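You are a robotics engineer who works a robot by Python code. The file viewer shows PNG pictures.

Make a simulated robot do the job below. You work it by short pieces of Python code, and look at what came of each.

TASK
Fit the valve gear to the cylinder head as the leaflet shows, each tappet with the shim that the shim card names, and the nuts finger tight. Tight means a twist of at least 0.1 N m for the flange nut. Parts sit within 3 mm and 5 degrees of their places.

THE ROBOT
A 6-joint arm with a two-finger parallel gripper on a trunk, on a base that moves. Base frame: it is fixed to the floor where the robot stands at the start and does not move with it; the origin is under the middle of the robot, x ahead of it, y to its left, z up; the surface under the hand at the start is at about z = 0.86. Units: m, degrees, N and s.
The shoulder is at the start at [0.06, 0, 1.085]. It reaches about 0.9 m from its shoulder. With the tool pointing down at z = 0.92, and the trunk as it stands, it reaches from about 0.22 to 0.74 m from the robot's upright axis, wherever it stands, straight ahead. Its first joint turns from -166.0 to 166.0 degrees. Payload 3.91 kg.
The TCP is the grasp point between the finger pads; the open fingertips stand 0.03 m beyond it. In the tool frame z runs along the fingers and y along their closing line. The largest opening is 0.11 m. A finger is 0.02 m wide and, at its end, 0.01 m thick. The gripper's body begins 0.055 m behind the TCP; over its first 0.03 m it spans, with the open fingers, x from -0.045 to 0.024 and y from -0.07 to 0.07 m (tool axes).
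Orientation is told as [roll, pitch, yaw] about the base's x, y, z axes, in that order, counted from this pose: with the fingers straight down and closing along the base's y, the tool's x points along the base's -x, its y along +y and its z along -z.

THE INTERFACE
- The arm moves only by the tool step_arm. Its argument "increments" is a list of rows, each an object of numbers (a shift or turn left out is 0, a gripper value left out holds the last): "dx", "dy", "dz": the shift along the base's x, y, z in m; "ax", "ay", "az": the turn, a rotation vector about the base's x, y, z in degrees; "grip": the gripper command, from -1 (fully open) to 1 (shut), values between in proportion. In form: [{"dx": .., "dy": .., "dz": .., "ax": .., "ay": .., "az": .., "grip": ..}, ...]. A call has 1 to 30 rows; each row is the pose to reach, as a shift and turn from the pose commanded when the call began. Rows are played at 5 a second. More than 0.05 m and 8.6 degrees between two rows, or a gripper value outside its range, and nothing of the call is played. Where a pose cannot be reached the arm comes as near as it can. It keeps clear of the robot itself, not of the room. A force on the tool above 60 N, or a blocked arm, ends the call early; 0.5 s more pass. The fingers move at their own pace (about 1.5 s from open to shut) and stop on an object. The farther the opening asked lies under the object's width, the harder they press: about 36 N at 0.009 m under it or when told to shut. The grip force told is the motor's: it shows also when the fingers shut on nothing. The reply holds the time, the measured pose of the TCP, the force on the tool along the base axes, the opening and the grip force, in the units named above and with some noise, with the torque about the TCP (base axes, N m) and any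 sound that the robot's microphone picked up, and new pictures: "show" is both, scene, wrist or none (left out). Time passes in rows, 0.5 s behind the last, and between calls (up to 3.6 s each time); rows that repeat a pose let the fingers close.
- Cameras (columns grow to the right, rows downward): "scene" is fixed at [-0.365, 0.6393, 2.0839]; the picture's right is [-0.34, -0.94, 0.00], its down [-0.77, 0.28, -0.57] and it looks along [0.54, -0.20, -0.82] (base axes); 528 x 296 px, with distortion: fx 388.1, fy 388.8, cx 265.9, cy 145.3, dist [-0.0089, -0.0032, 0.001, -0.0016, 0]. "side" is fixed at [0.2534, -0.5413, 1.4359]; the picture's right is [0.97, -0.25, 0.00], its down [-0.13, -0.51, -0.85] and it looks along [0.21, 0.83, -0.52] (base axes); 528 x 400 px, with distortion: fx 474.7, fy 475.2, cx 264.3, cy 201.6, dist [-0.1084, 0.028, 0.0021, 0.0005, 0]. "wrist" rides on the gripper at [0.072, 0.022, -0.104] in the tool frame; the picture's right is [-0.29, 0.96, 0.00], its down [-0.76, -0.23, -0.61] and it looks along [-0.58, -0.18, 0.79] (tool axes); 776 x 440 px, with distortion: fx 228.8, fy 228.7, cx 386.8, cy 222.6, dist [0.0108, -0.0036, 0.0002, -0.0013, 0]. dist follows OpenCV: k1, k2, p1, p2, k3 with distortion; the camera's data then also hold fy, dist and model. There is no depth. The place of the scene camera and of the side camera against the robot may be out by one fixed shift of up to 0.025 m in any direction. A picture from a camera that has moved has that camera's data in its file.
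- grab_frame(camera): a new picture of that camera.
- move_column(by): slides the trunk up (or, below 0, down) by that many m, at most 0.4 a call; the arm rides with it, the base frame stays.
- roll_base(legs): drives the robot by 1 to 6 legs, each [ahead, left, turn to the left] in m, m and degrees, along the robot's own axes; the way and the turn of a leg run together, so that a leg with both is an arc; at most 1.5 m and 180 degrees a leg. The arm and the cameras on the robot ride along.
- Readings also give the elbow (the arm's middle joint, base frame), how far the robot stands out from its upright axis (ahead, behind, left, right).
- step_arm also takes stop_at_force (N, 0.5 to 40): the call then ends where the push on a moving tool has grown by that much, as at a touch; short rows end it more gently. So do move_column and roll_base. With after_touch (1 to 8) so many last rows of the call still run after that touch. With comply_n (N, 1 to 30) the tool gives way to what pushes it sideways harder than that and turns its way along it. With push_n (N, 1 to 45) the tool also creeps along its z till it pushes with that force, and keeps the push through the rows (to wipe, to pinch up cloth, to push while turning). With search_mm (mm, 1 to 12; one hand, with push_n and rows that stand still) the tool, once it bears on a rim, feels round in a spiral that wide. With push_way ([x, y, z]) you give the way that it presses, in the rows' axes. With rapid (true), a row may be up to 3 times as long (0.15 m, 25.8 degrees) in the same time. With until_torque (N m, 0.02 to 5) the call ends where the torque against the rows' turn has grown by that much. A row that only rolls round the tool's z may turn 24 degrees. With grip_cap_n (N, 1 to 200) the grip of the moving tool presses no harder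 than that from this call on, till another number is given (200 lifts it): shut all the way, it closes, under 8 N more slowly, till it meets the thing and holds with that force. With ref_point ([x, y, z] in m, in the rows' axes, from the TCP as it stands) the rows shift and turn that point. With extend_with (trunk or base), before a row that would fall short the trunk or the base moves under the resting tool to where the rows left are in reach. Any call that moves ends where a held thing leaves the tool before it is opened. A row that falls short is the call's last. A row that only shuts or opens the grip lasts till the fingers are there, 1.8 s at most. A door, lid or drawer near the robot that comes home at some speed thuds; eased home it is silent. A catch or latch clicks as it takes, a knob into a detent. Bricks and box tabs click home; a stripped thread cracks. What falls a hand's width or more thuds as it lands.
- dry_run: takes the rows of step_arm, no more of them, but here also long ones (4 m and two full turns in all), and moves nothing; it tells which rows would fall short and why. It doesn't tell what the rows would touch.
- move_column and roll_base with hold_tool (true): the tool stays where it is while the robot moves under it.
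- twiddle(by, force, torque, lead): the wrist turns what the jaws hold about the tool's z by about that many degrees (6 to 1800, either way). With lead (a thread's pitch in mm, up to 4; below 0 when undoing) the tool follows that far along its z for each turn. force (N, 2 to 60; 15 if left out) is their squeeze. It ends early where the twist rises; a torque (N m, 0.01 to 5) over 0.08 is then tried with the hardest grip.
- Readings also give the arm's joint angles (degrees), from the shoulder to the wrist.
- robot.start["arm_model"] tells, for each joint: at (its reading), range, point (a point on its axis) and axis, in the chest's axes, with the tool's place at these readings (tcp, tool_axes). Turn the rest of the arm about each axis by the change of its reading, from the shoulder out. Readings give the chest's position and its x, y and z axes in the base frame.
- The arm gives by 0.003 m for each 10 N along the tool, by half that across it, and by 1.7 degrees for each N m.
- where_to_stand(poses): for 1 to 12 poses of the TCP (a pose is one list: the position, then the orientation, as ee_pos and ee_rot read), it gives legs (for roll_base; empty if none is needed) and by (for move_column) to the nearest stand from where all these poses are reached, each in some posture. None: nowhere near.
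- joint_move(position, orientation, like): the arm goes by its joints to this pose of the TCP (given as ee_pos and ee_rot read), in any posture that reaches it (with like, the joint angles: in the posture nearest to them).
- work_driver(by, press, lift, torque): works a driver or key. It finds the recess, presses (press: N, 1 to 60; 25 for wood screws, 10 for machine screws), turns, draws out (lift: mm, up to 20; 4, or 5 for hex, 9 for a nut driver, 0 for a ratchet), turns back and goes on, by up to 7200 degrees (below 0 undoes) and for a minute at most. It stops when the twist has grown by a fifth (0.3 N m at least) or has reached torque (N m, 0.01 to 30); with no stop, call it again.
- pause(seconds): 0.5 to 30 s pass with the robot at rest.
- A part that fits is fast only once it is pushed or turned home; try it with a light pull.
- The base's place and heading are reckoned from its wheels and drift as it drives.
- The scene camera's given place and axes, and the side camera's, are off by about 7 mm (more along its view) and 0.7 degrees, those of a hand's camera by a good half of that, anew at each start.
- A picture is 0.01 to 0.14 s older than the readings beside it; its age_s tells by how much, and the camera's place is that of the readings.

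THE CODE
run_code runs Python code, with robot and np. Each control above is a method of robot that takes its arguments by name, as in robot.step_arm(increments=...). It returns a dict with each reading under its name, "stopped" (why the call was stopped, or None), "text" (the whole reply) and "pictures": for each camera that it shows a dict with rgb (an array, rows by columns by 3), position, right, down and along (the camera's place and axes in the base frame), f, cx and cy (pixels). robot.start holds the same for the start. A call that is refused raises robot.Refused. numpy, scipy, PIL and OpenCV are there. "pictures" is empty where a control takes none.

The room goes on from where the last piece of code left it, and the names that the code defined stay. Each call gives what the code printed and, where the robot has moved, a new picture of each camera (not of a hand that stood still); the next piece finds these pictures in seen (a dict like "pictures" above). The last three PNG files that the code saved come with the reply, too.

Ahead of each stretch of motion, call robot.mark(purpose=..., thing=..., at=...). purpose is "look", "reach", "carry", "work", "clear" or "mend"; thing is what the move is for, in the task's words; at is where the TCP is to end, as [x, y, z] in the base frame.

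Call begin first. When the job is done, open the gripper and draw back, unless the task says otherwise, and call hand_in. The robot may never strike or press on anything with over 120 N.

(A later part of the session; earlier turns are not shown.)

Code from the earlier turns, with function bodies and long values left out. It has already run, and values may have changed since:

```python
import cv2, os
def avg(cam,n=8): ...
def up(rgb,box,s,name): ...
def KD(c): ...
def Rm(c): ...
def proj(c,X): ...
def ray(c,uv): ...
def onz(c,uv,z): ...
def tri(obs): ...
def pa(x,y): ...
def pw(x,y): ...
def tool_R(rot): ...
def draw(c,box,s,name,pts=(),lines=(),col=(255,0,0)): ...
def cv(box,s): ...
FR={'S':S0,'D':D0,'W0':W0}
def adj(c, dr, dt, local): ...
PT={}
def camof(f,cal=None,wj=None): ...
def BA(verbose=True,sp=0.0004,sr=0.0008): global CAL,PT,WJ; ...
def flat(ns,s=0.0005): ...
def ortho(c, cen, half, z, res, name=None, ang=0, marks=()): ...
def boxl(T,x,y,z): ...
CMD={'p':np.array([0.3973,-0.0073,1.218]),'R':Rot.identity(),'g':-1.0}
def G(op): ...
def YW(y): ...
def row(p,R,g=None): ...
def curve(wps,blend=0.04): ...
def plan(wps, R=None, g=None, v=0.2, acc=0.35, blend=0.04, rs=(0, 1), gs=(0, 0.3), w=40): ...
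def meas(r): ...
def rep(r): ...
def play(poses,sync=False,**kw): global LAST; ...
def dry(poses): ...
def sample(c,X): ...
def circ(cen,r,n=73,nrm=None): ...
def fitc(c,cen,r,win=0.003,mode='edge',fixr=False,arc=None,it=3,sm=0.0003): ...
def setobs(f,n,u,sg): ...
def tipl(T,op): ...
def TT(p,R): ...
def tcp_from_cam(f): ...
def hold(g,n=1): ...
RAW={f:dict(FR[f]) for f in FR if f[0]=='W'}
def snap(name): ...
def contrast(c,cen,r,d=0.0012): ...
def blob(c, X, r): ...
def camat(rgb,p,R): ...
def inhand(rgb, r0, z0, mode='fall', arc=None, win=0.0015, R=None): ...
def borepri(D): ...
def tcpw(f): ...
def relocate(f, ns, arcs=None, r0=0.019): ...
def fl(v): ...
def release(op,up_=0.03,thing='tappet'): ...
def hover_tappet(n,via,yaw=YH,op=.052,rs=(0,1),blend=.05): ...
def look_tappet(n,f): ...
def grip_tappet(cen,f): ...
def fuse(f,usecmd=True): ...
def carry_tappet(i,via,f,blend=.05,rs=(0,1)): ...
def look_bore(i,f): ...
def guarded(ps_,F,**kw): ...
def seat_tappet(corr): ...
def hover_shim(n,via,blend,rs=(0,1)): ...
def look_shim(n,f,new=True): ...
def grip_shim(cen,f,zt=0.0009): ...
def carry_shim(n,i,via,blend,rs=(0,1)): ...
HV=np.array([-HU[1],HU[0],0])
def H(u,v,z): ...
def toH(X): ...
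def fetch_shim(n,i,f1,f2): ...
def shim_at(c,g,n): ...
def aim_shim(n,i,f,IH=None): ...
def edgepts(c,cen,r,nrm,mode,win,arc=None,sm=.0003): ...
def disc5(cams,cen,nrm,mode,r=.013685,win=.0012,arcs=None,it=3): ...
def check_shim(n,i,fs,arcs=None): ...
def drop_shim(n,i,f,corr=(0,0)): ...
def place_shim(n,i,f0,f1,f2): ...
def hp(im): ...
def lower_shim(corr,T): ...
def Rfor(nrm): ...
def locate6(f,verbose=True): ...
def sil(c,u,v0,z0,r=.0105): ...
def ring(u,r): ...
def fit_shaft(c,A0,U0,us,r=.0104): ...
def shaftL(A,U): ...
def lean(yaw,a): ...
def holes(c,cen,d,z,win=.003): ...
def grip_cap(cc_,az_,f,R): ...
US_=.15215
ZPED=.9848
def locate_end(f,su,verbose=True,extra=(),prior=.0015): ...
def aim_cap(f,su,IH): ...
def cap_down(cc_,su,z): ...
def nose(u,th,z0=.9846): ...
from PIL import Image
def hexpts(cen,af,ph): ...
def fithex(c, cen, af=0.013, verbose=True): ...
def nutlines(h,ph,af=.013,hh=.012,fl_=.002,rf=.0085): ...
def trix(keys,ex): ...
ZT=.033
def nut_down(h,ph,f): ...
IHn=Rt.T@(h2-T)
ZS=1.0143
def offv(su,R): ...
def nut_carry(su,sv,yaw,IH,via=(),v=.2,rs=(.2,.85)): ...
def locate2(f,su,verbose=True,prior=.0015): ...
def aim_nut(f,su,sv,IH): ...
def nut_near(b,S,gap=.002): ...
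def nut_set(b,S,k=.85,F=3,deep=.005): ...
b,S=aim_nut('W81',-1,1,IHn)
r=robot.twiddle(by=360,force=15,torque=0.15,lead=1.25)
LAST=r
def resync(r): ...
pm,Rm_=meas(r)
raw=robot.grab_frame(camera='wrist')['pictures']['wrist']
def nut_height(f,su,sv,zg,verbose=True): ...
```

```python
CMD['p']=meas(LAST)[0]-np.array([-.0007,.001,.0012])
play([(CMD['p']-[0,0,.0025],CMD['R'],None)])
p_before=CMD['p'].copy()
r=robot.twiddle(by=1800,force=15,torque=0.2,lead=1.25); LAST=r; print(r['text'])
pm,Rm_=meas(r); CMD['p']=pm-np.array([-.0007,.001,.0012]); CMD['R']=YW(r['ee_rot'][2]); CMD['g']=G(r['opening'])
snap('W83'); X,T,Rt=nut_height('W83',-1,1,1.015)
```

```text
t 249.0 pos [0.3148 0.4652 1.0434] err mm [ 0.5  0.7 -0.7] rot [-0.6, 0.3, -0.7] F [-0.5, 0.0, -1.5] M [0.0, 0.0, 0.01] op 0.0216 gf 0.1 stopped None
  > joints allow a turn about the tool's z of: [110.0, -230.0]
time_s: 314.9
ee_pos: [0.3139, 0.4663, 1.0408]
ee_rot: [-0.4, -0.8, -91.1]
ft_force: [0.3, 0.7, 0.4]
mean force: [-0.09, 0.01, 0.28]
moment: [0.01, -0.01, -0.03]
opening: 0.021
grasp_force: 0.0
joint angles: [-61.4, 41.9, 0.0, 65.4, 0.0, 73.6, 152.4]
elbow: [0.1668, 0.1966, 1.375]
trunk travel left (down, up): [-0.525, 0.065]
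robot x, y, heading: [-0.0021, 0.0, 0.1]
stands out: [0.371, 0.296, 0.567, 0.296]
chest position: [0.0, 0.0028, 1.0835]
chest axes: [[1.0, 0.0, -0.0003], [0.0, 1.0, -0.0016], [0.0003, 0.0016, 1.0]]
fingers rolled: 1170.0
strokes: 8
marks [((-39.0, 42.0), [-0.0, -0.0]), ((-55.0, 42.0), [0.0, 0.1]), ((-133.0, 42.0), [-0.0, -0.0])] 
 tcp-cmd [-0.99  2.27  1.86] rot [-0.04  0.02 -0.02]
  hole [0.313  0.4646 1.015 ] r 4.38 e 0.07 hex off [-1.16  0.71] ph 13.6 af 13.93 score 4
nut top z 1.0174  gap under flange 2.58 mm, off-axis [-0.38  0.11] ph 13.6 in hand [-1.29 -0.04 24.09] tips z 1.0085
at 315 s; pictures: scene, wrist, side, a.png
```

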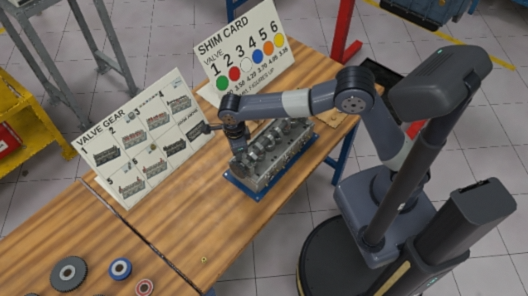

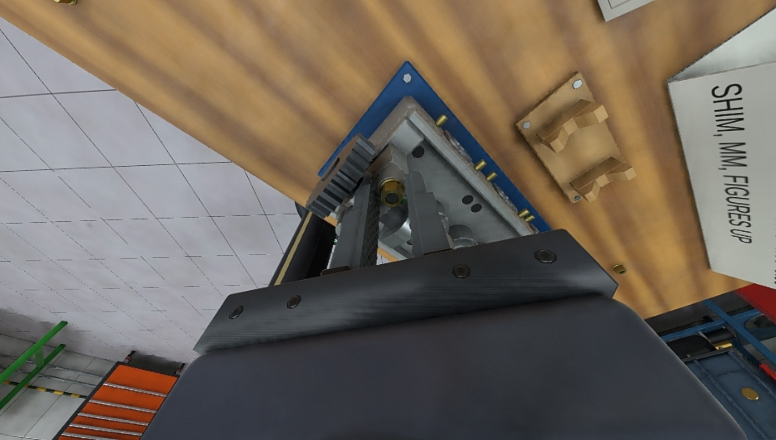

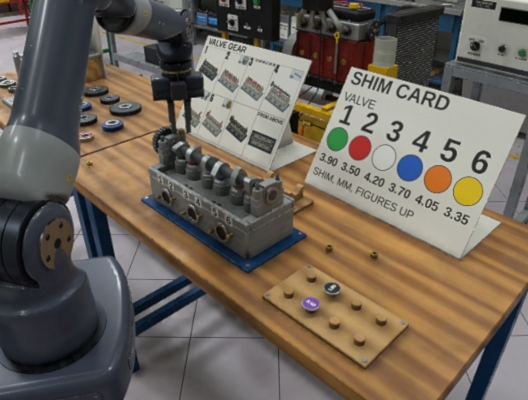

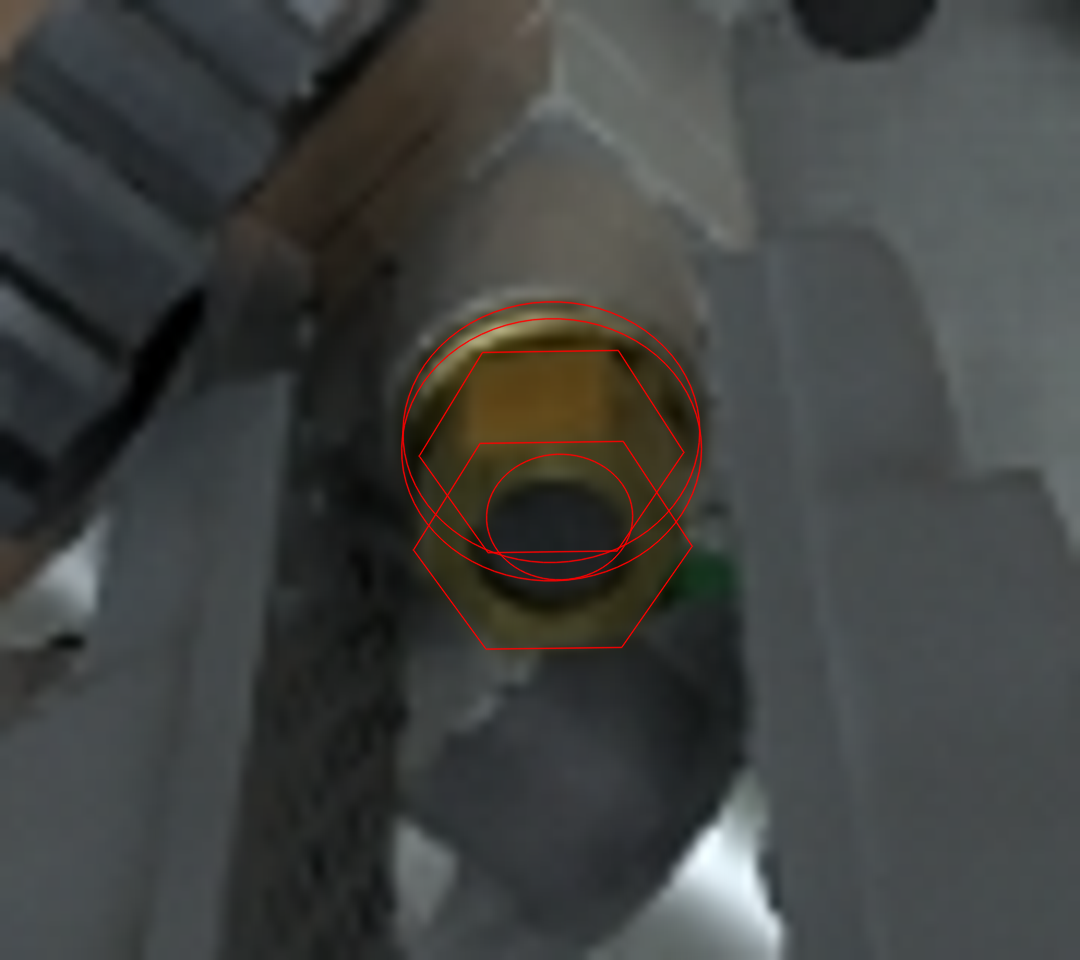

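```python
print({k:v for k,v in r.items() if k not in('text','pictures')})
ims=[robot.grab_frame(camera='wrist')['pictures']['wrist']['rgb'].astype(float) for i in range(6)]
av=np.mean(ims,0); print([np.abs(i-av).mean().round(2) for i in ims])
e=(np.clip(av/140,0,1)**.7*255).astype(np.uint8); up(e,(360,160,420,220),18,'a.png')
sd=np.mean([robot.grab_frame(camera='side')['pictures']['side']['rgb'].astype(float) for i in range(6)],0)
up((np.clip(sd/200,0,1)**.7*255).astype(np.uint8),(150,110,210,165),18,'b.png')
up(e,(290,50,560,260),5,'c.png')
```

```text
{'stopped': None, 'time_s': 314.9, 'ee_pos': [0.3139, 0.4663, 1.0408], 'ee_rot': [-0.4, -0.8, -91.1], 'ft_force': [0.3, 0.7, 0.4], 'mean force': [-0.09, 0.01, 0.28], 'moment': [0.01, -0.01, -0.03], 'opening': 0.021, 'grasp_force': 0.0, 'joint angles': [-61.4, 41.9, 0.0, 65.4, 0.0, 73.6, 152.4], 'elbow': [0.1668, 0.1966, 1.375], 'trunk travel left (down, up)': [-0.525, 0.065], 'robot x, y, heading': [-0.0021, 0.0, 0.1], 'stands out': [0.371, 0.296, 0.567, 0.296], 'chest position': [0.0, 0.0028, 1.0835], 'chest axes': [[1.0, 0.0, -0.0003], [0.0, 1.0, -0.0016], [0.0003, 0.0016, 1.0]], 'fingers rolled': 1170.0, 'strokes': 8}
[np.float64(1.64), np.float64(5.07), np.float64(2.02), np.float64(4.34), np.float64(3.65), np.float64(0.84)]
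at 315 s; pictures: a.png, b.png, c.png
```

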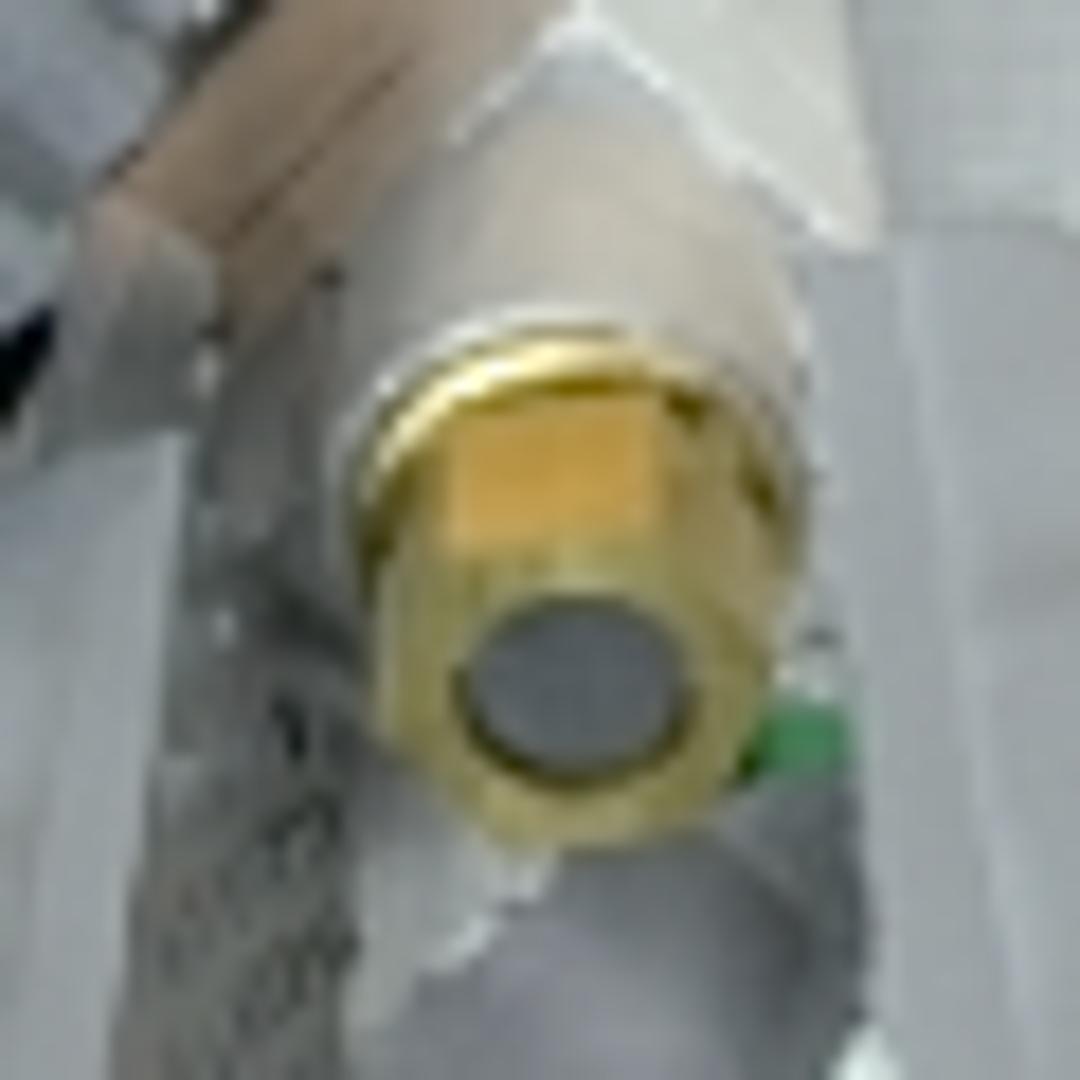

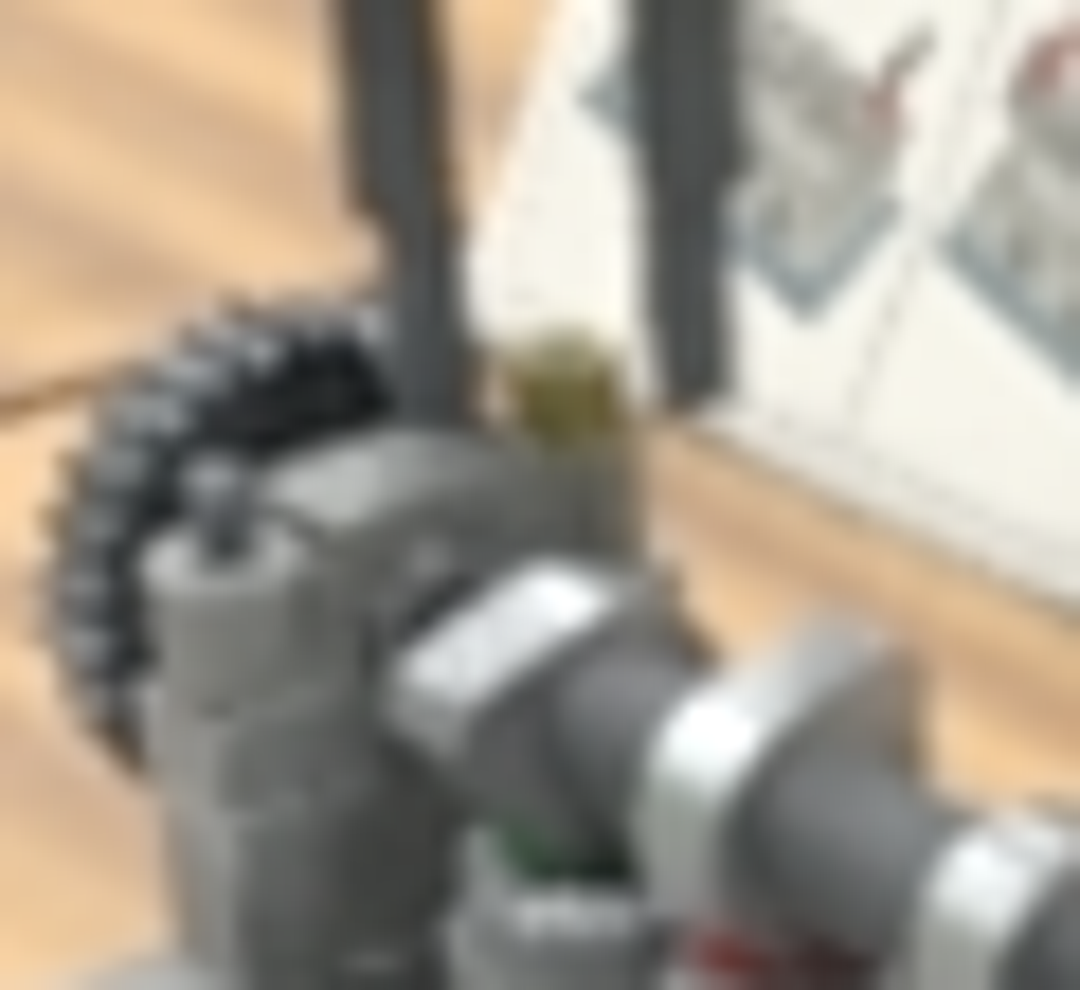

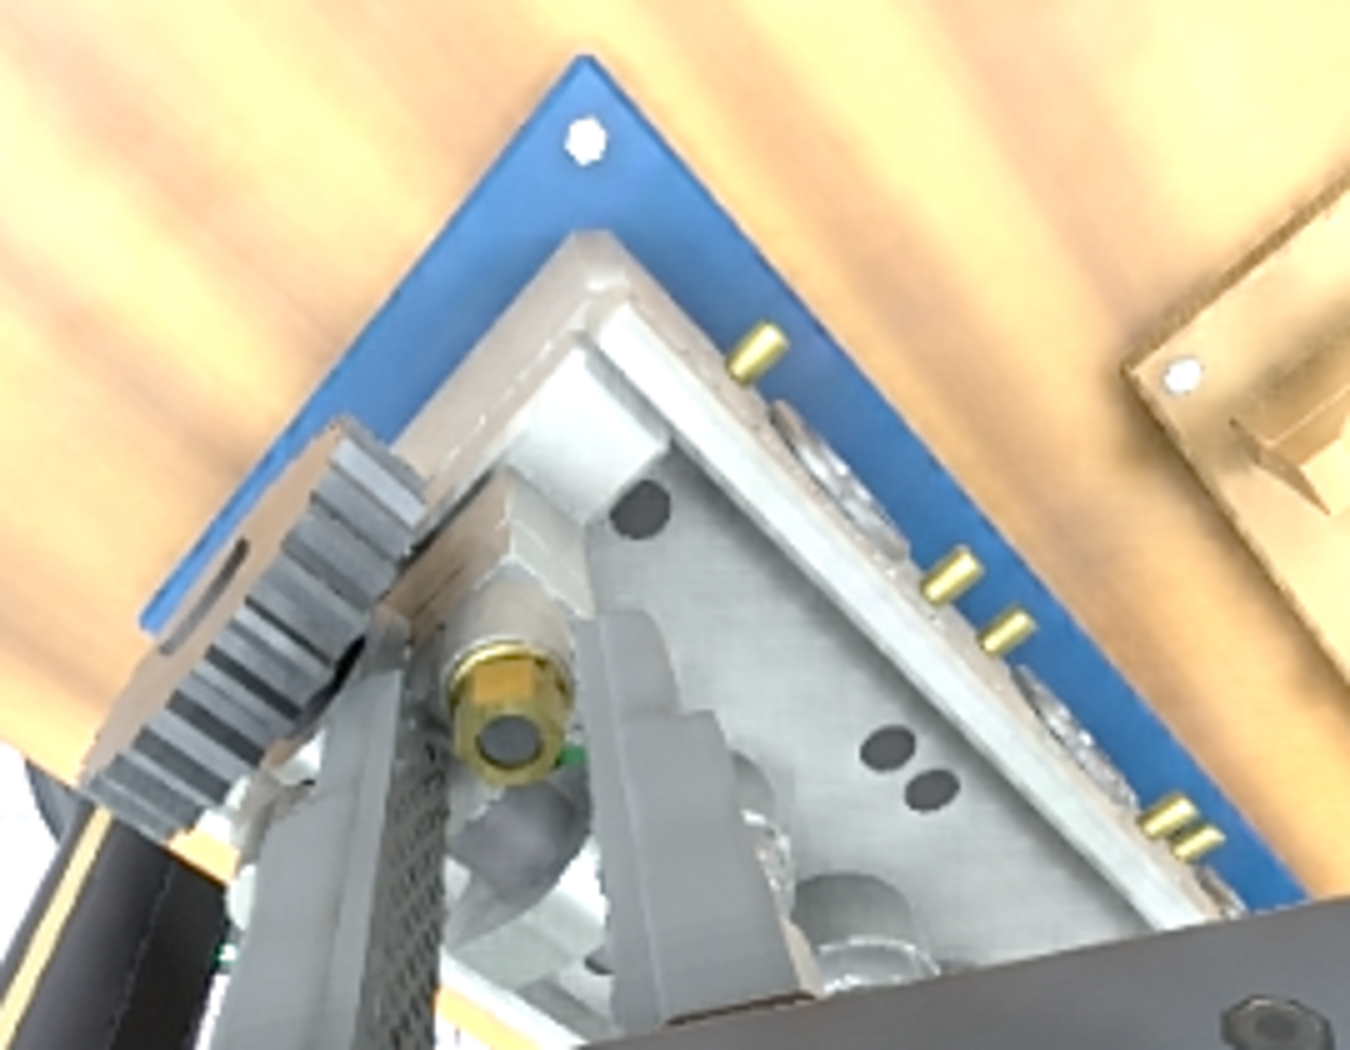

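```python
def snapav(name,n=5):
    c=snap(name); ims=[RAW[name]['rgb'].astype(float)]+[robot.grab_frame(camera='wrist')['pictures']['wrist']['rgb'].astype(float) for i in range(n-1)]
    av=np.clip(np.mean(ims,0),0,255).round().astype(np.uint8); RAW[name]=dict(RAW[name]); RAW[name]['rgb']=av; fuse(name); return camof(name)
def tw(by,torque=.2,force=15,lead=1.25):
    global LAST
    r=robot.twiddle(by=by,force=force,torque=torque,lead=lead); LAST=r
    print('\n'.join(l for l in r['text'].split('\n') if not l.startswith(('elbow','trunk','robot x','stands','chest'))),'\nstopped:',r['stopped'])
    CMD['p']=meas(r)[0]-np.array([-.0003,.0008,.0012]); CMD['R']=YW(r['ee_rot'][2]); CMD['g']=G(r['opening']); return r
r=tw(450)
c=snapav('W84'); up((np.clip(c['rgb']/170,0,1)**.7*255).astype(np.uint8),(360,160,420,220),18,'b.png')
X,T,Rt=nut_height('W84',-1,1,1.015)
```

```text
time_s: 342.9
ee_pos: [0.3139, 0.466, 1.0508]
ee_rot: [1.1, 0.0, 89.0]
ft_force: [0.0, 0.4, 0.5]
mean force: [-0.23, 0.07, -0.06]
moment: [0.0, 0.02, 0.03]
opening: 0.0
grasp_force: 28.0
joint angles: [-60.9, 41.0, 0.0, 65.2, 1.0, 74.2, -28.4]
fingers rolled: 0.0
strokes: 0
stopped: the grip shut on nothing 
stopped: the grip shut on nothing
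marks [((-39.0, 42.0), [-0.0, -0.1]), ((-55.0, 42.0), [0.0, -0.1]), ((-133.0, 42.0), [0.1, 0.1]), ((-174.0, -75.0), [-0.5, 0.6])] 
 tcp-cmd [-0.97  0.71  0.2 ] rot [ 0.04 -0.03 -0.11]
  hole [0.3146 0.4674 1.015 ] r 4.70 e 0.46 hex off [-0.25  0.66] ph 43.8 af 12.38 score -0
nut top z 1.0179  gap under flange 3.10 mm, off-axis [ 0.34 -0.1 ] ph 43.8 in hand [ 0.06 -1.27 31.89] tips z 1.0168
at 343 s; pictures: scene, wrist, side, b.png, a.png
```

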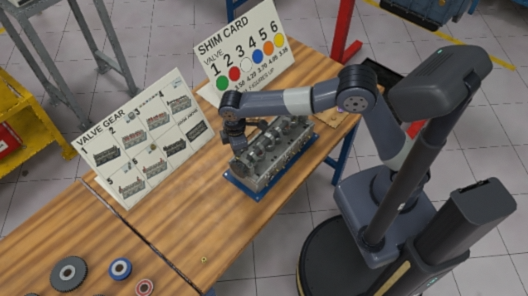

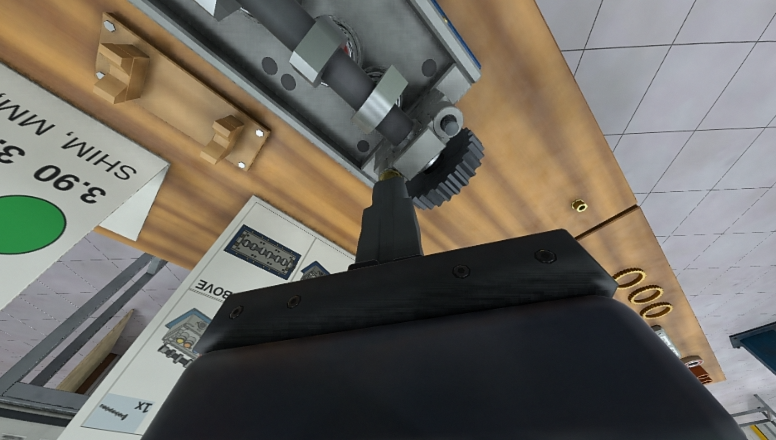

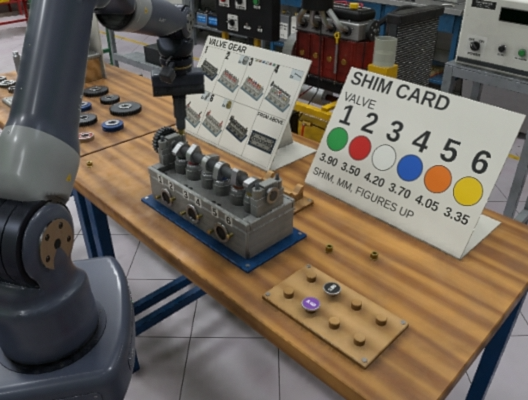

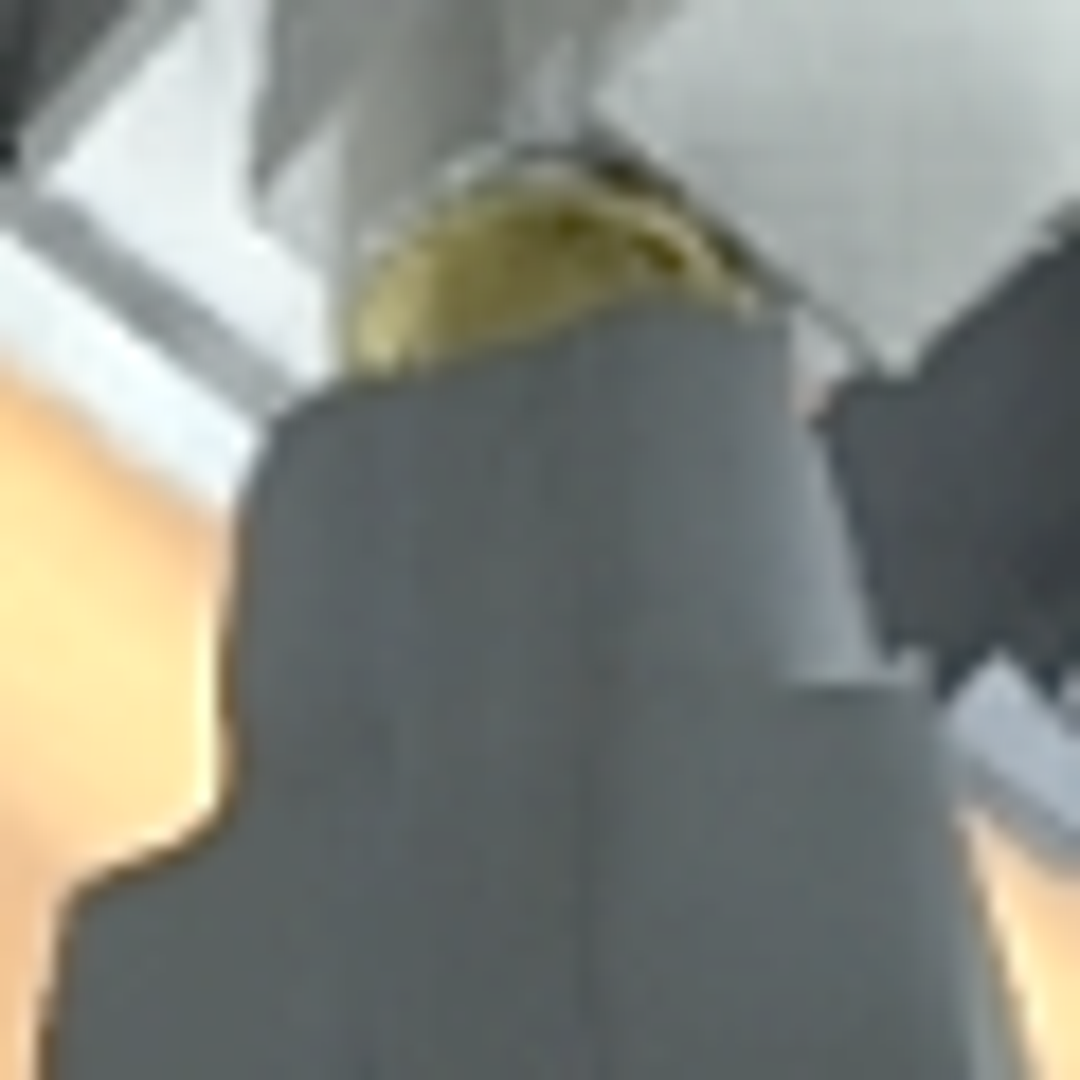

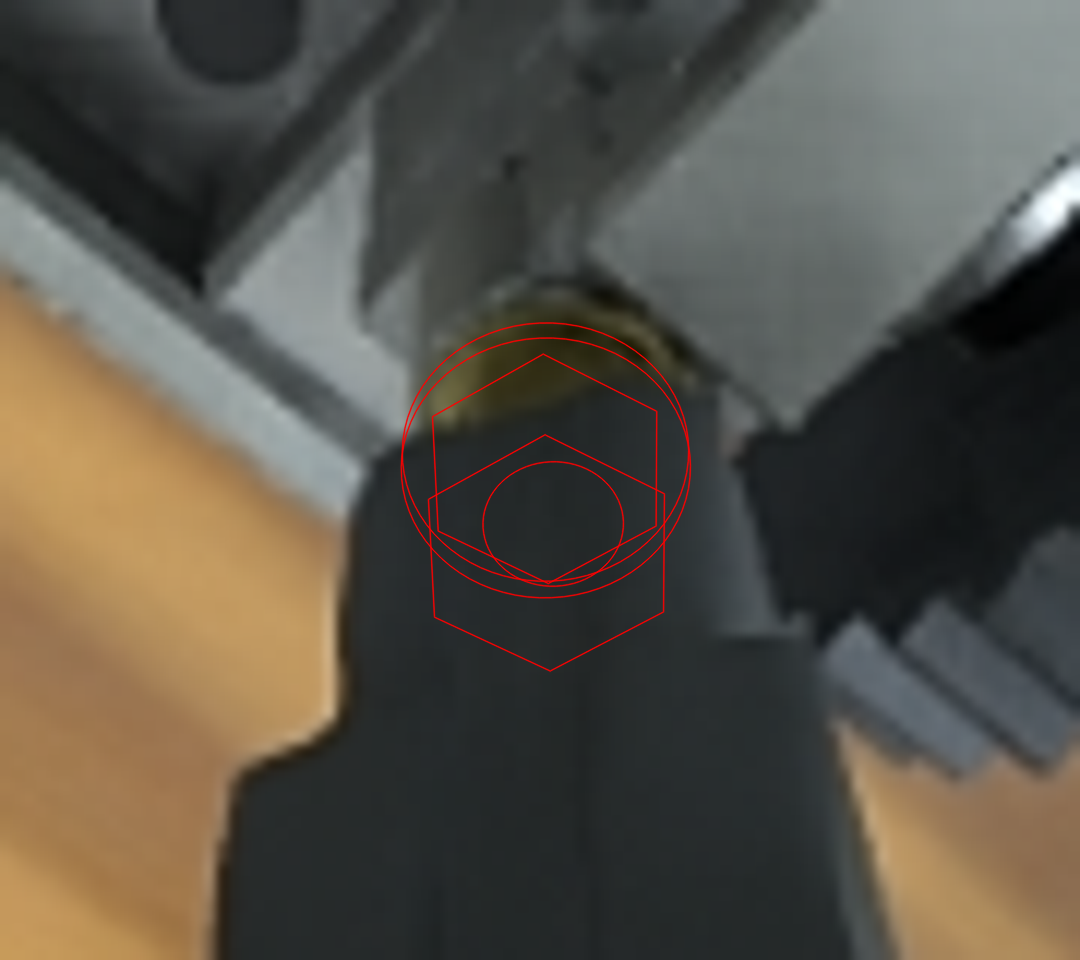

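```python
print(r['text'])
c,T,Rt=locate2('W84',-1)
t=np.radians(np.arange(0,181,3.))
L=[np.array([H(u,.034*np.cos(a),.9846+.034*np.sin(a)) for a in t]) for u in(-.1755,-.1895)]+[circ(H(-US_,sv*.0262,z),r_) for sv in(-1,1) for z,r_ in((ZS,.004),(ZPED+.018,.009))]+[circ(H(-US_,.0262,ZPED+.018),.0085)]
c2=dict(c); c2['rgb']=(np.clip(c['rgb']/220,0,1)**.7*255).astype(np.uint8)
draw(c2,(280,20,500,220),5.5,'a.png',[],L)
sd2=np.mean([robot.grab_frame(camera='side')['pictures']['side']['rgb'].astype(float) for i in range(6)],0)
f_=lambda s:cv2.resize((np.clip(s[110:215,140:300]/220,0,1)**.7*255).astype(np.uint8),None,fx=6,fy=6,interpolation=cv2.INTER_CUBIC)
Image.fromarray(np.vstack([f_(sd),f_(sd2)])).save('b.png')
```

```text
time_s: 342.9
ee_pos: [0.3139, 0.466, 1.0508]
ee_rot: [1.1, 0.0, 89.0]
ft_force: [0.0, 0.4, 0.5]
mean force: [-0.23, 0.07, -0.06]
moment: [0.0, 0.02, 0.03]
opening: 0.0
grasp_force: 28.0
joint angles: [-60.9, 41.0, 0.0, 65.2, 1.0, 74.2, -28.4]
elbow: [0.1648, 0.187, 1.3787]
trunk travel left (down, up): [-0.525, 0.065]
robot x, y, heading: [-0.0021, 0.0, 0.1]
stands out: [0.373, 0.296, 0.518, 0.296]
chest position: [0.0, 0.0028, 1.0835]
chest axes: [[1.0, 0.0, -0.0003], [0.0, 1.0, -0.0016], [0.0003, 0.0016, 1.0]]
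fingers rolled: 0.0
strokes: 0
stopped: the grip shut on nothing
marks [((-39.0, 42.0), [-0.0, -0.1]), ((-55.0, 42.0), [0.0, -0.1]), ((-133.0, 42.0), [0.1, 0.1]), ((-174.0, -75.0), [-0.5, 0.6])] 
 tcp-cmd [-0.97  0.71  0.2 ] rot [ 0.04 -0.03 -0.11]
at 343 s; pictures: a.png, b.png
```

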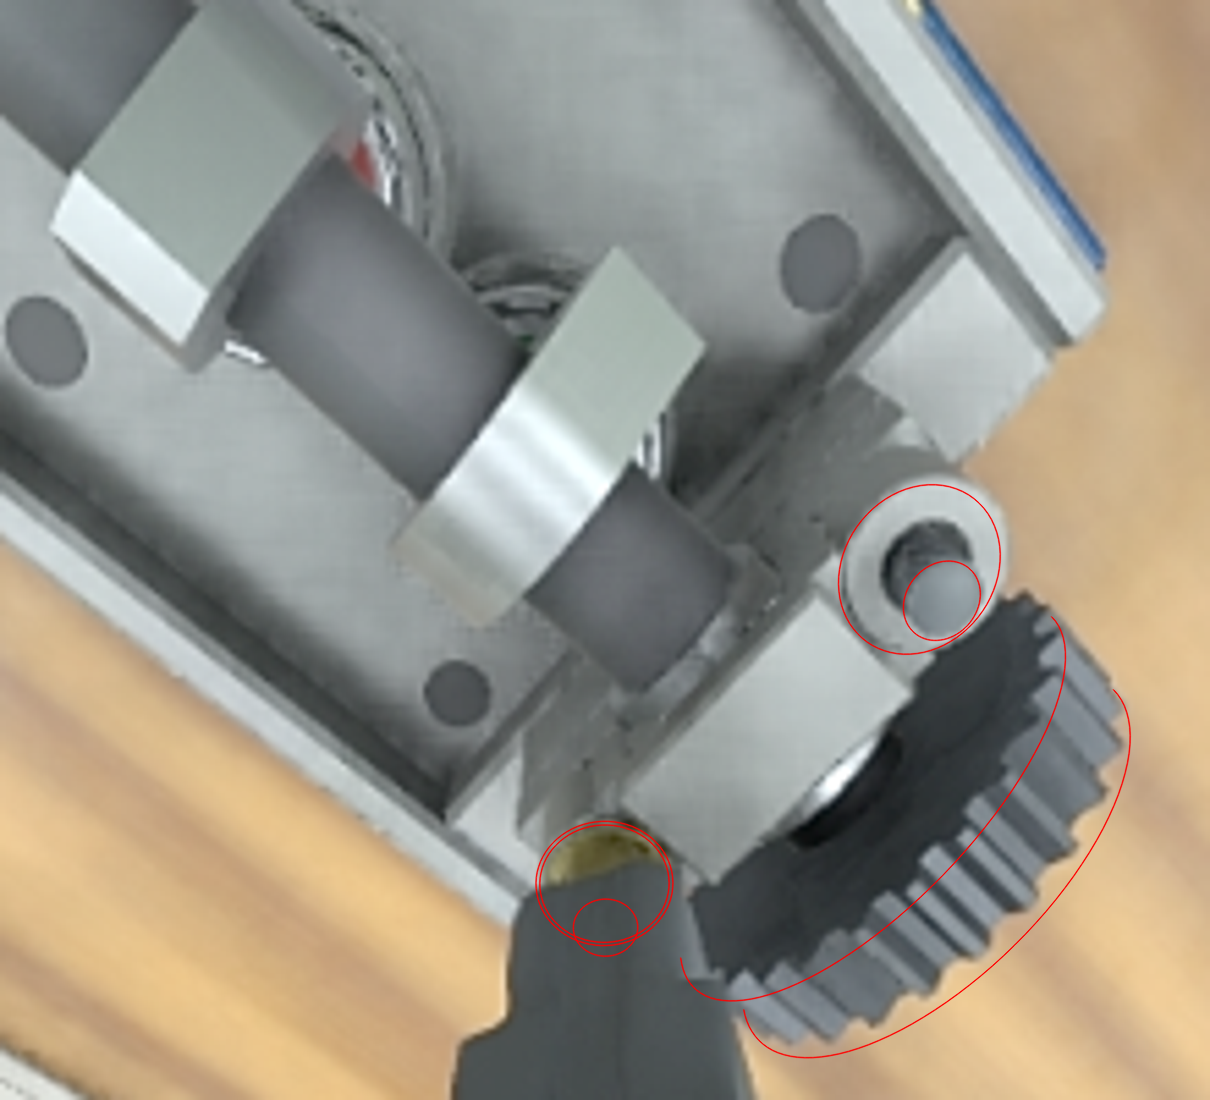

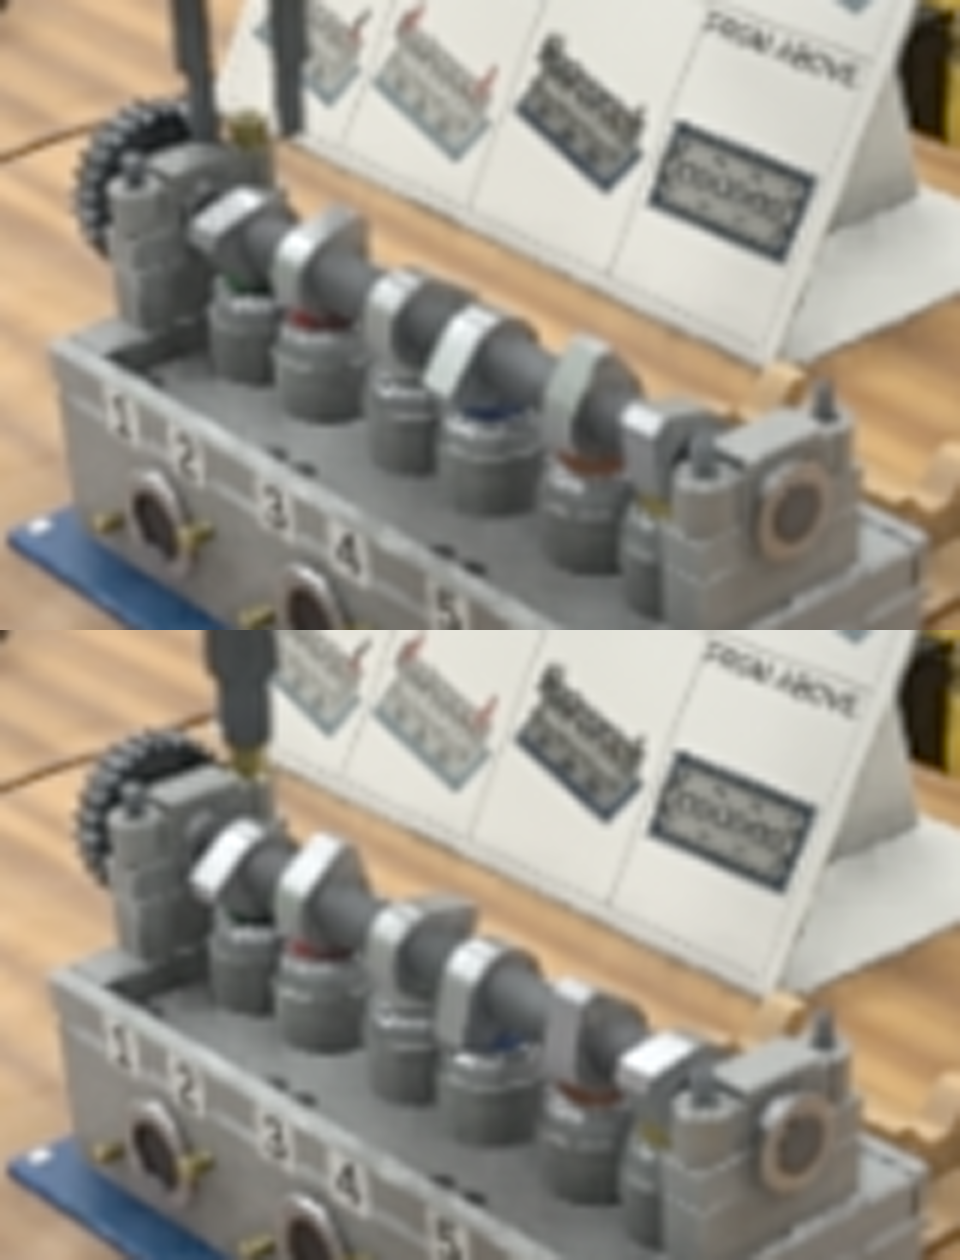

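```python
CL={}
for f in['W79','W80','W82','W84']: CL[f]=locate2(f,-1,False)[0]
for f in['W73','W74']: CL[f]=locate_end(f,-1,False)[0]
def face(c,u,name=None,half=.045,res=.0001,gam=.7):
    # view on the plane u=const: right = +v, up = +z
    g=np.arange(-half,half,res)+res/2; V,Z=np.meshgrid(g,-g); X=H(u,0,.9846)+V[...,None]*HV+Z[...,None]*np.array([0,0,1.])
    uv=proj(c,X).astype(np.float32); im=cv2.remap(c['rgb'],uv[...,0],uv[...,1],cv2.INTER_CUBIC); im=(np.clip(im/220,0,1)**gam*255).astype(np.uint8).copy()
    n=im.shape[0]; cv2.drawMarker(im,(n//2,n//2),(255,0,0),cv2.MARKER_CROSS,15,1)
    if name: Image.fromarray(im).save(name)
    return im
def gam(c): 
    q=dict(c); q['rgb']=(np.clip(c['rgb']/220,0,1)**.7*255).astype(np.uint8); return q
draw(gam(CL['W80']),(230,90,400,290),6,'a.png')
draw(gam(CL['W84']),(220,0,430,160),6,'b.png')
for f in CL: print(f,(toH(CL[f]['position'])*1e3).round(1))
print([ (k,(toH(PT['bore%d'%k])*1e3).round(1)) for k in range(1,7)])
```

```text
W79 [-205.8  -27.8 1181.1]
W80 [-208.5  -27.8 1158.6]
W82 [-208.5  -26.9 1151.2]
W84 [ -99.3  -28.7 1152.9]
W73 [-231.    21.6 1175. ]
W74 [-227.5   20.  1154.7]
[(1, array([-114.7,    0. ,  956.4])), (2, array([-73.7,  -0. , 956.5])), (3, array([-20.5,  -0. , 956.6])), (4, array([ 20.5,  -0. , 956.6])), (5, array([ 73.7,   0. , 956.6])), (6, array([114.8,   0. , 956.7]))]
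at 343 s; pictures: a.png, b.png
```

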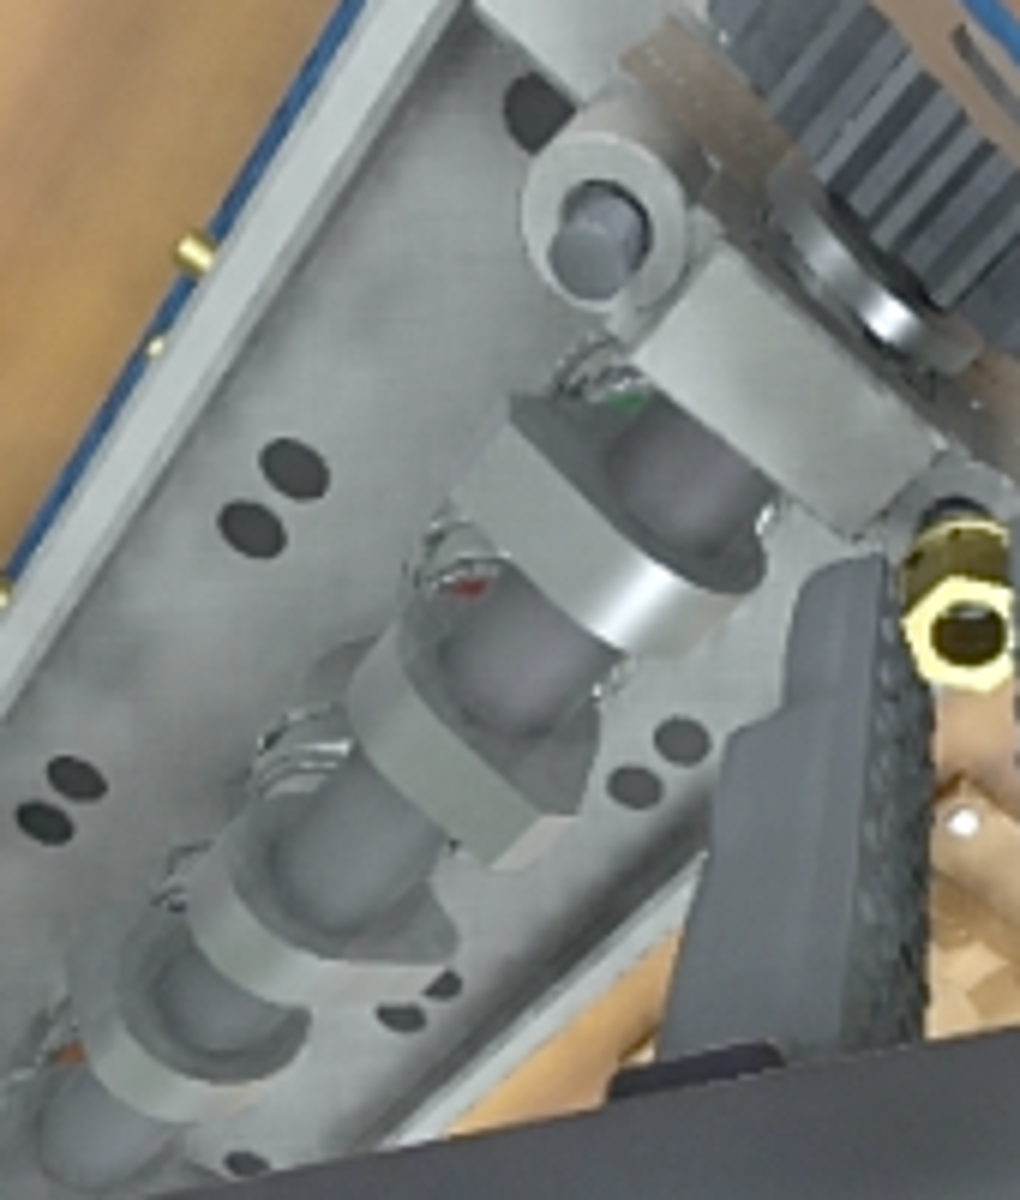

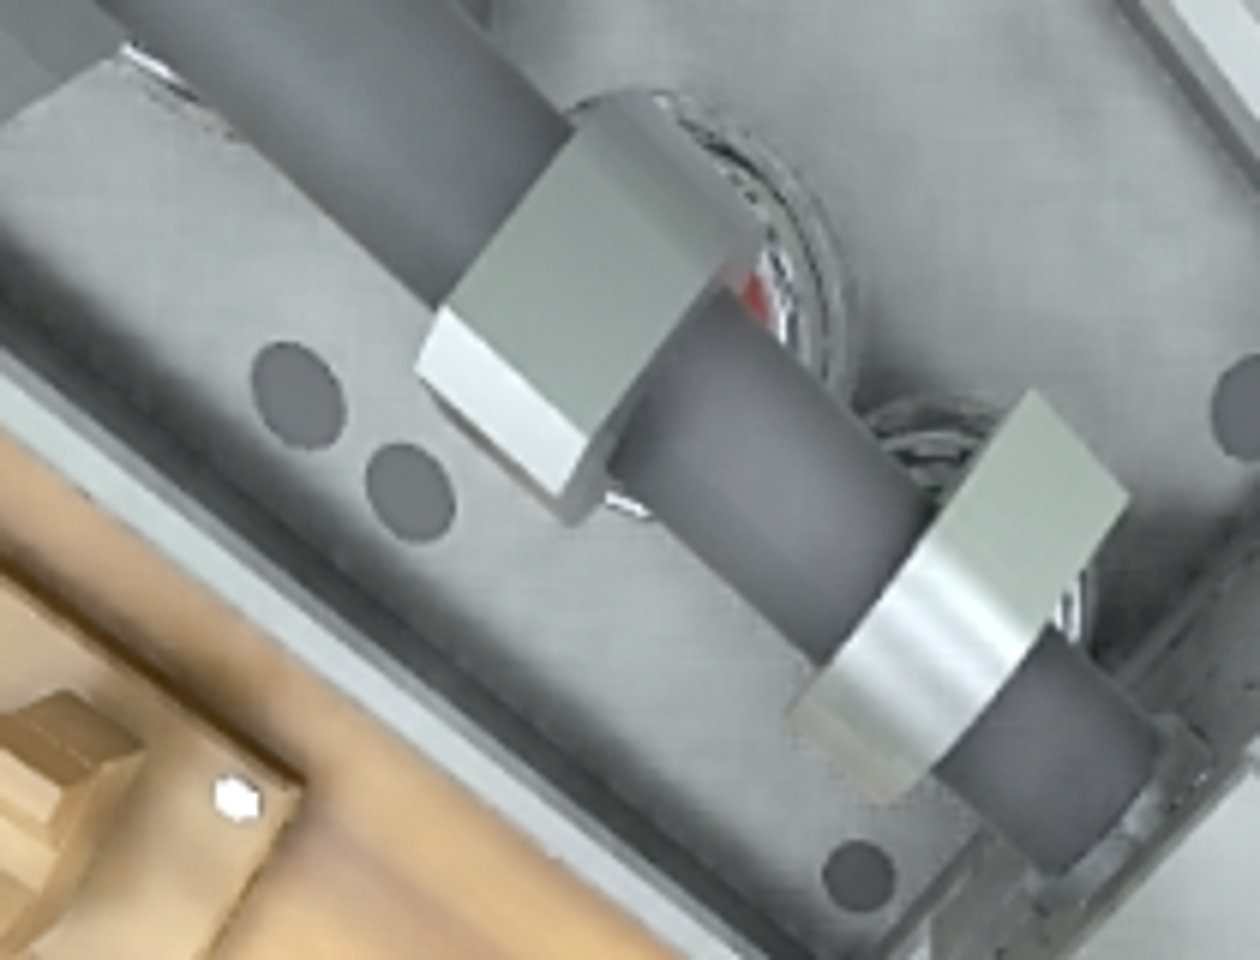

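```python
def px(p,box,s): return (np.array(p,float)+.5)/s-.5+box
def oncyl(c,uv,R_):
    o=c['position']; d_=onz(c,uv,.9)-o; oh=toH(o); dh=toH(o+d_)-oh; oh=oh-[0,0,.9846]
    a=dh[1]**2+dh[2]**2; b_=2*(oh[1]*dh[1]+oh[2]*dh[2]); c_=oh[1]**2+oh[2]**2-R_**2; D=b_*b_-4*a*c_
    t=(-b_-np.sqrt(max(D,0)))/(2*a); P=oh+t*dh; return round(P[0]*1e3,1),round(np.degrees(np.arctan2(P[1],P[2])),1)
def onu(c,uv,u):
    o=c['position']; d_=onz(c,uv,.9)-o; oh=toH(o); dh=toH(o+d_)-oh; P=oh+(u-oh[0])/dh[0]*dh-[0,0,.9846]
    return round(np.hypot(P[1],P[2])*1e3,1),round(np.degrees(np.arctan2(P[1],P[2])),1)
print('before: r,ang on the -u face')
for nm,p,u in[('L1 upper',(510,420),-.1147),('L1 lower',(512,396),-.1147),('L2 a',(540,815),-.0737),('L2 b',(580,812),-.0737),('L3',(447,963),-.0205),('L3b',(457,938),-.0205)]:
    print(nm,[onu(CL['W80'],px(p,[230,90],6),u-.006+d) for d in(-.001,0,.001)])
print('now: u,ang on the nose cylinder')
for nm,p in[('L1 +u',(1033,388)),('L1 -u',(1130,495)),('L2a +u',(443,305)),('L2a -u',(590,443)),('L2b +u',(418,370)),('L2b -u',(560,498))]:
    print(nm,[oncyl(CL['W84'],px(p,[220,0],6),R_) for R_ in(.025,.026,.027)])
# best views of the leaflet's 'from above' panel
for k,f in enumerate(['W73','W74']): up(FR[f]['rgb'],(600,5,776,150),7,'ab'[k]+'.png')
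```

```text
before: r,ang on the -u face
L1 upper [(np.float64(24.4), np.float64(-65.4)), (np.float64(23.6), np.float64(-69.5)), (np.float64(22.9), np.float64(-73.8))]
L1 lower [(np.float64(24.0), np.float64(-78.8)), (np.float64(23.6), np.float64(-83.4)), (np.float64(23.4), np.float64(-88.1))]
L2 a [(np.float64(25.0), np.float64(29.9)), (np.float64(24.1), np.float64(31.9)), (np.float64(23.3), np.float64(34.2))]
L2 b [(np.float64(24.1), np.float64(47.6)), (np.float64(23.5), np.float64(50.4)), (np.float64(23.1), np.float64(53.3))]
L3 [(np.float64(24.0), np.float64(79.6)), (np.float64(24.1), np.float64(81.9)), (np.float64(24.3), np.float64(84.2))]
L3b [(np.float64(23.6), np.float64(94.4)), (np.float64(24.0), np.float64(96.7)), (np.float64(24.4), np.float64(98.9))]
now: u,ang on the nose cylinder
L1 +u [(np.float64(-107.3), np.float64(-91.2)), (np.float64(-107.0), np.float64(-75.9)), (np.float64(-106.8), np.float64(-69.4))]
L1 -u [(np.float64(-121.1), np.float64(-91.2)), (np.float64(-120.3), np.float64(-76.7)), (np.float64(-119.9), np.float64(-70.0))]
L2a +u [(np.float64(-66.1), np.float64(7.5)), (np.float64(-66.3), np.float64(6.7)), (np.float64(-66.5), np.float64(6.0))]
L2a -u [(np.float64(-80.2), np.float64(7.7)), (np.float64(-80.3), np.float64(6.9)), (np.float64(-80.5), np.float64(6.2))]
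L2b +u [(np.float64(-66.3), np.float64(21.3)), (np.float64(-66.6), np.float64(19.7)), (np.float64(-66.8), np.float64(18.3))]
L2b -u [(np.float64(-80.2), np.float64(21.4)), (np.float64(-80.4), np.float64(19.8)), (np.float64(-80.5), np.float64(18.4))]
at 343 s; pictures: a.png, b.png
```

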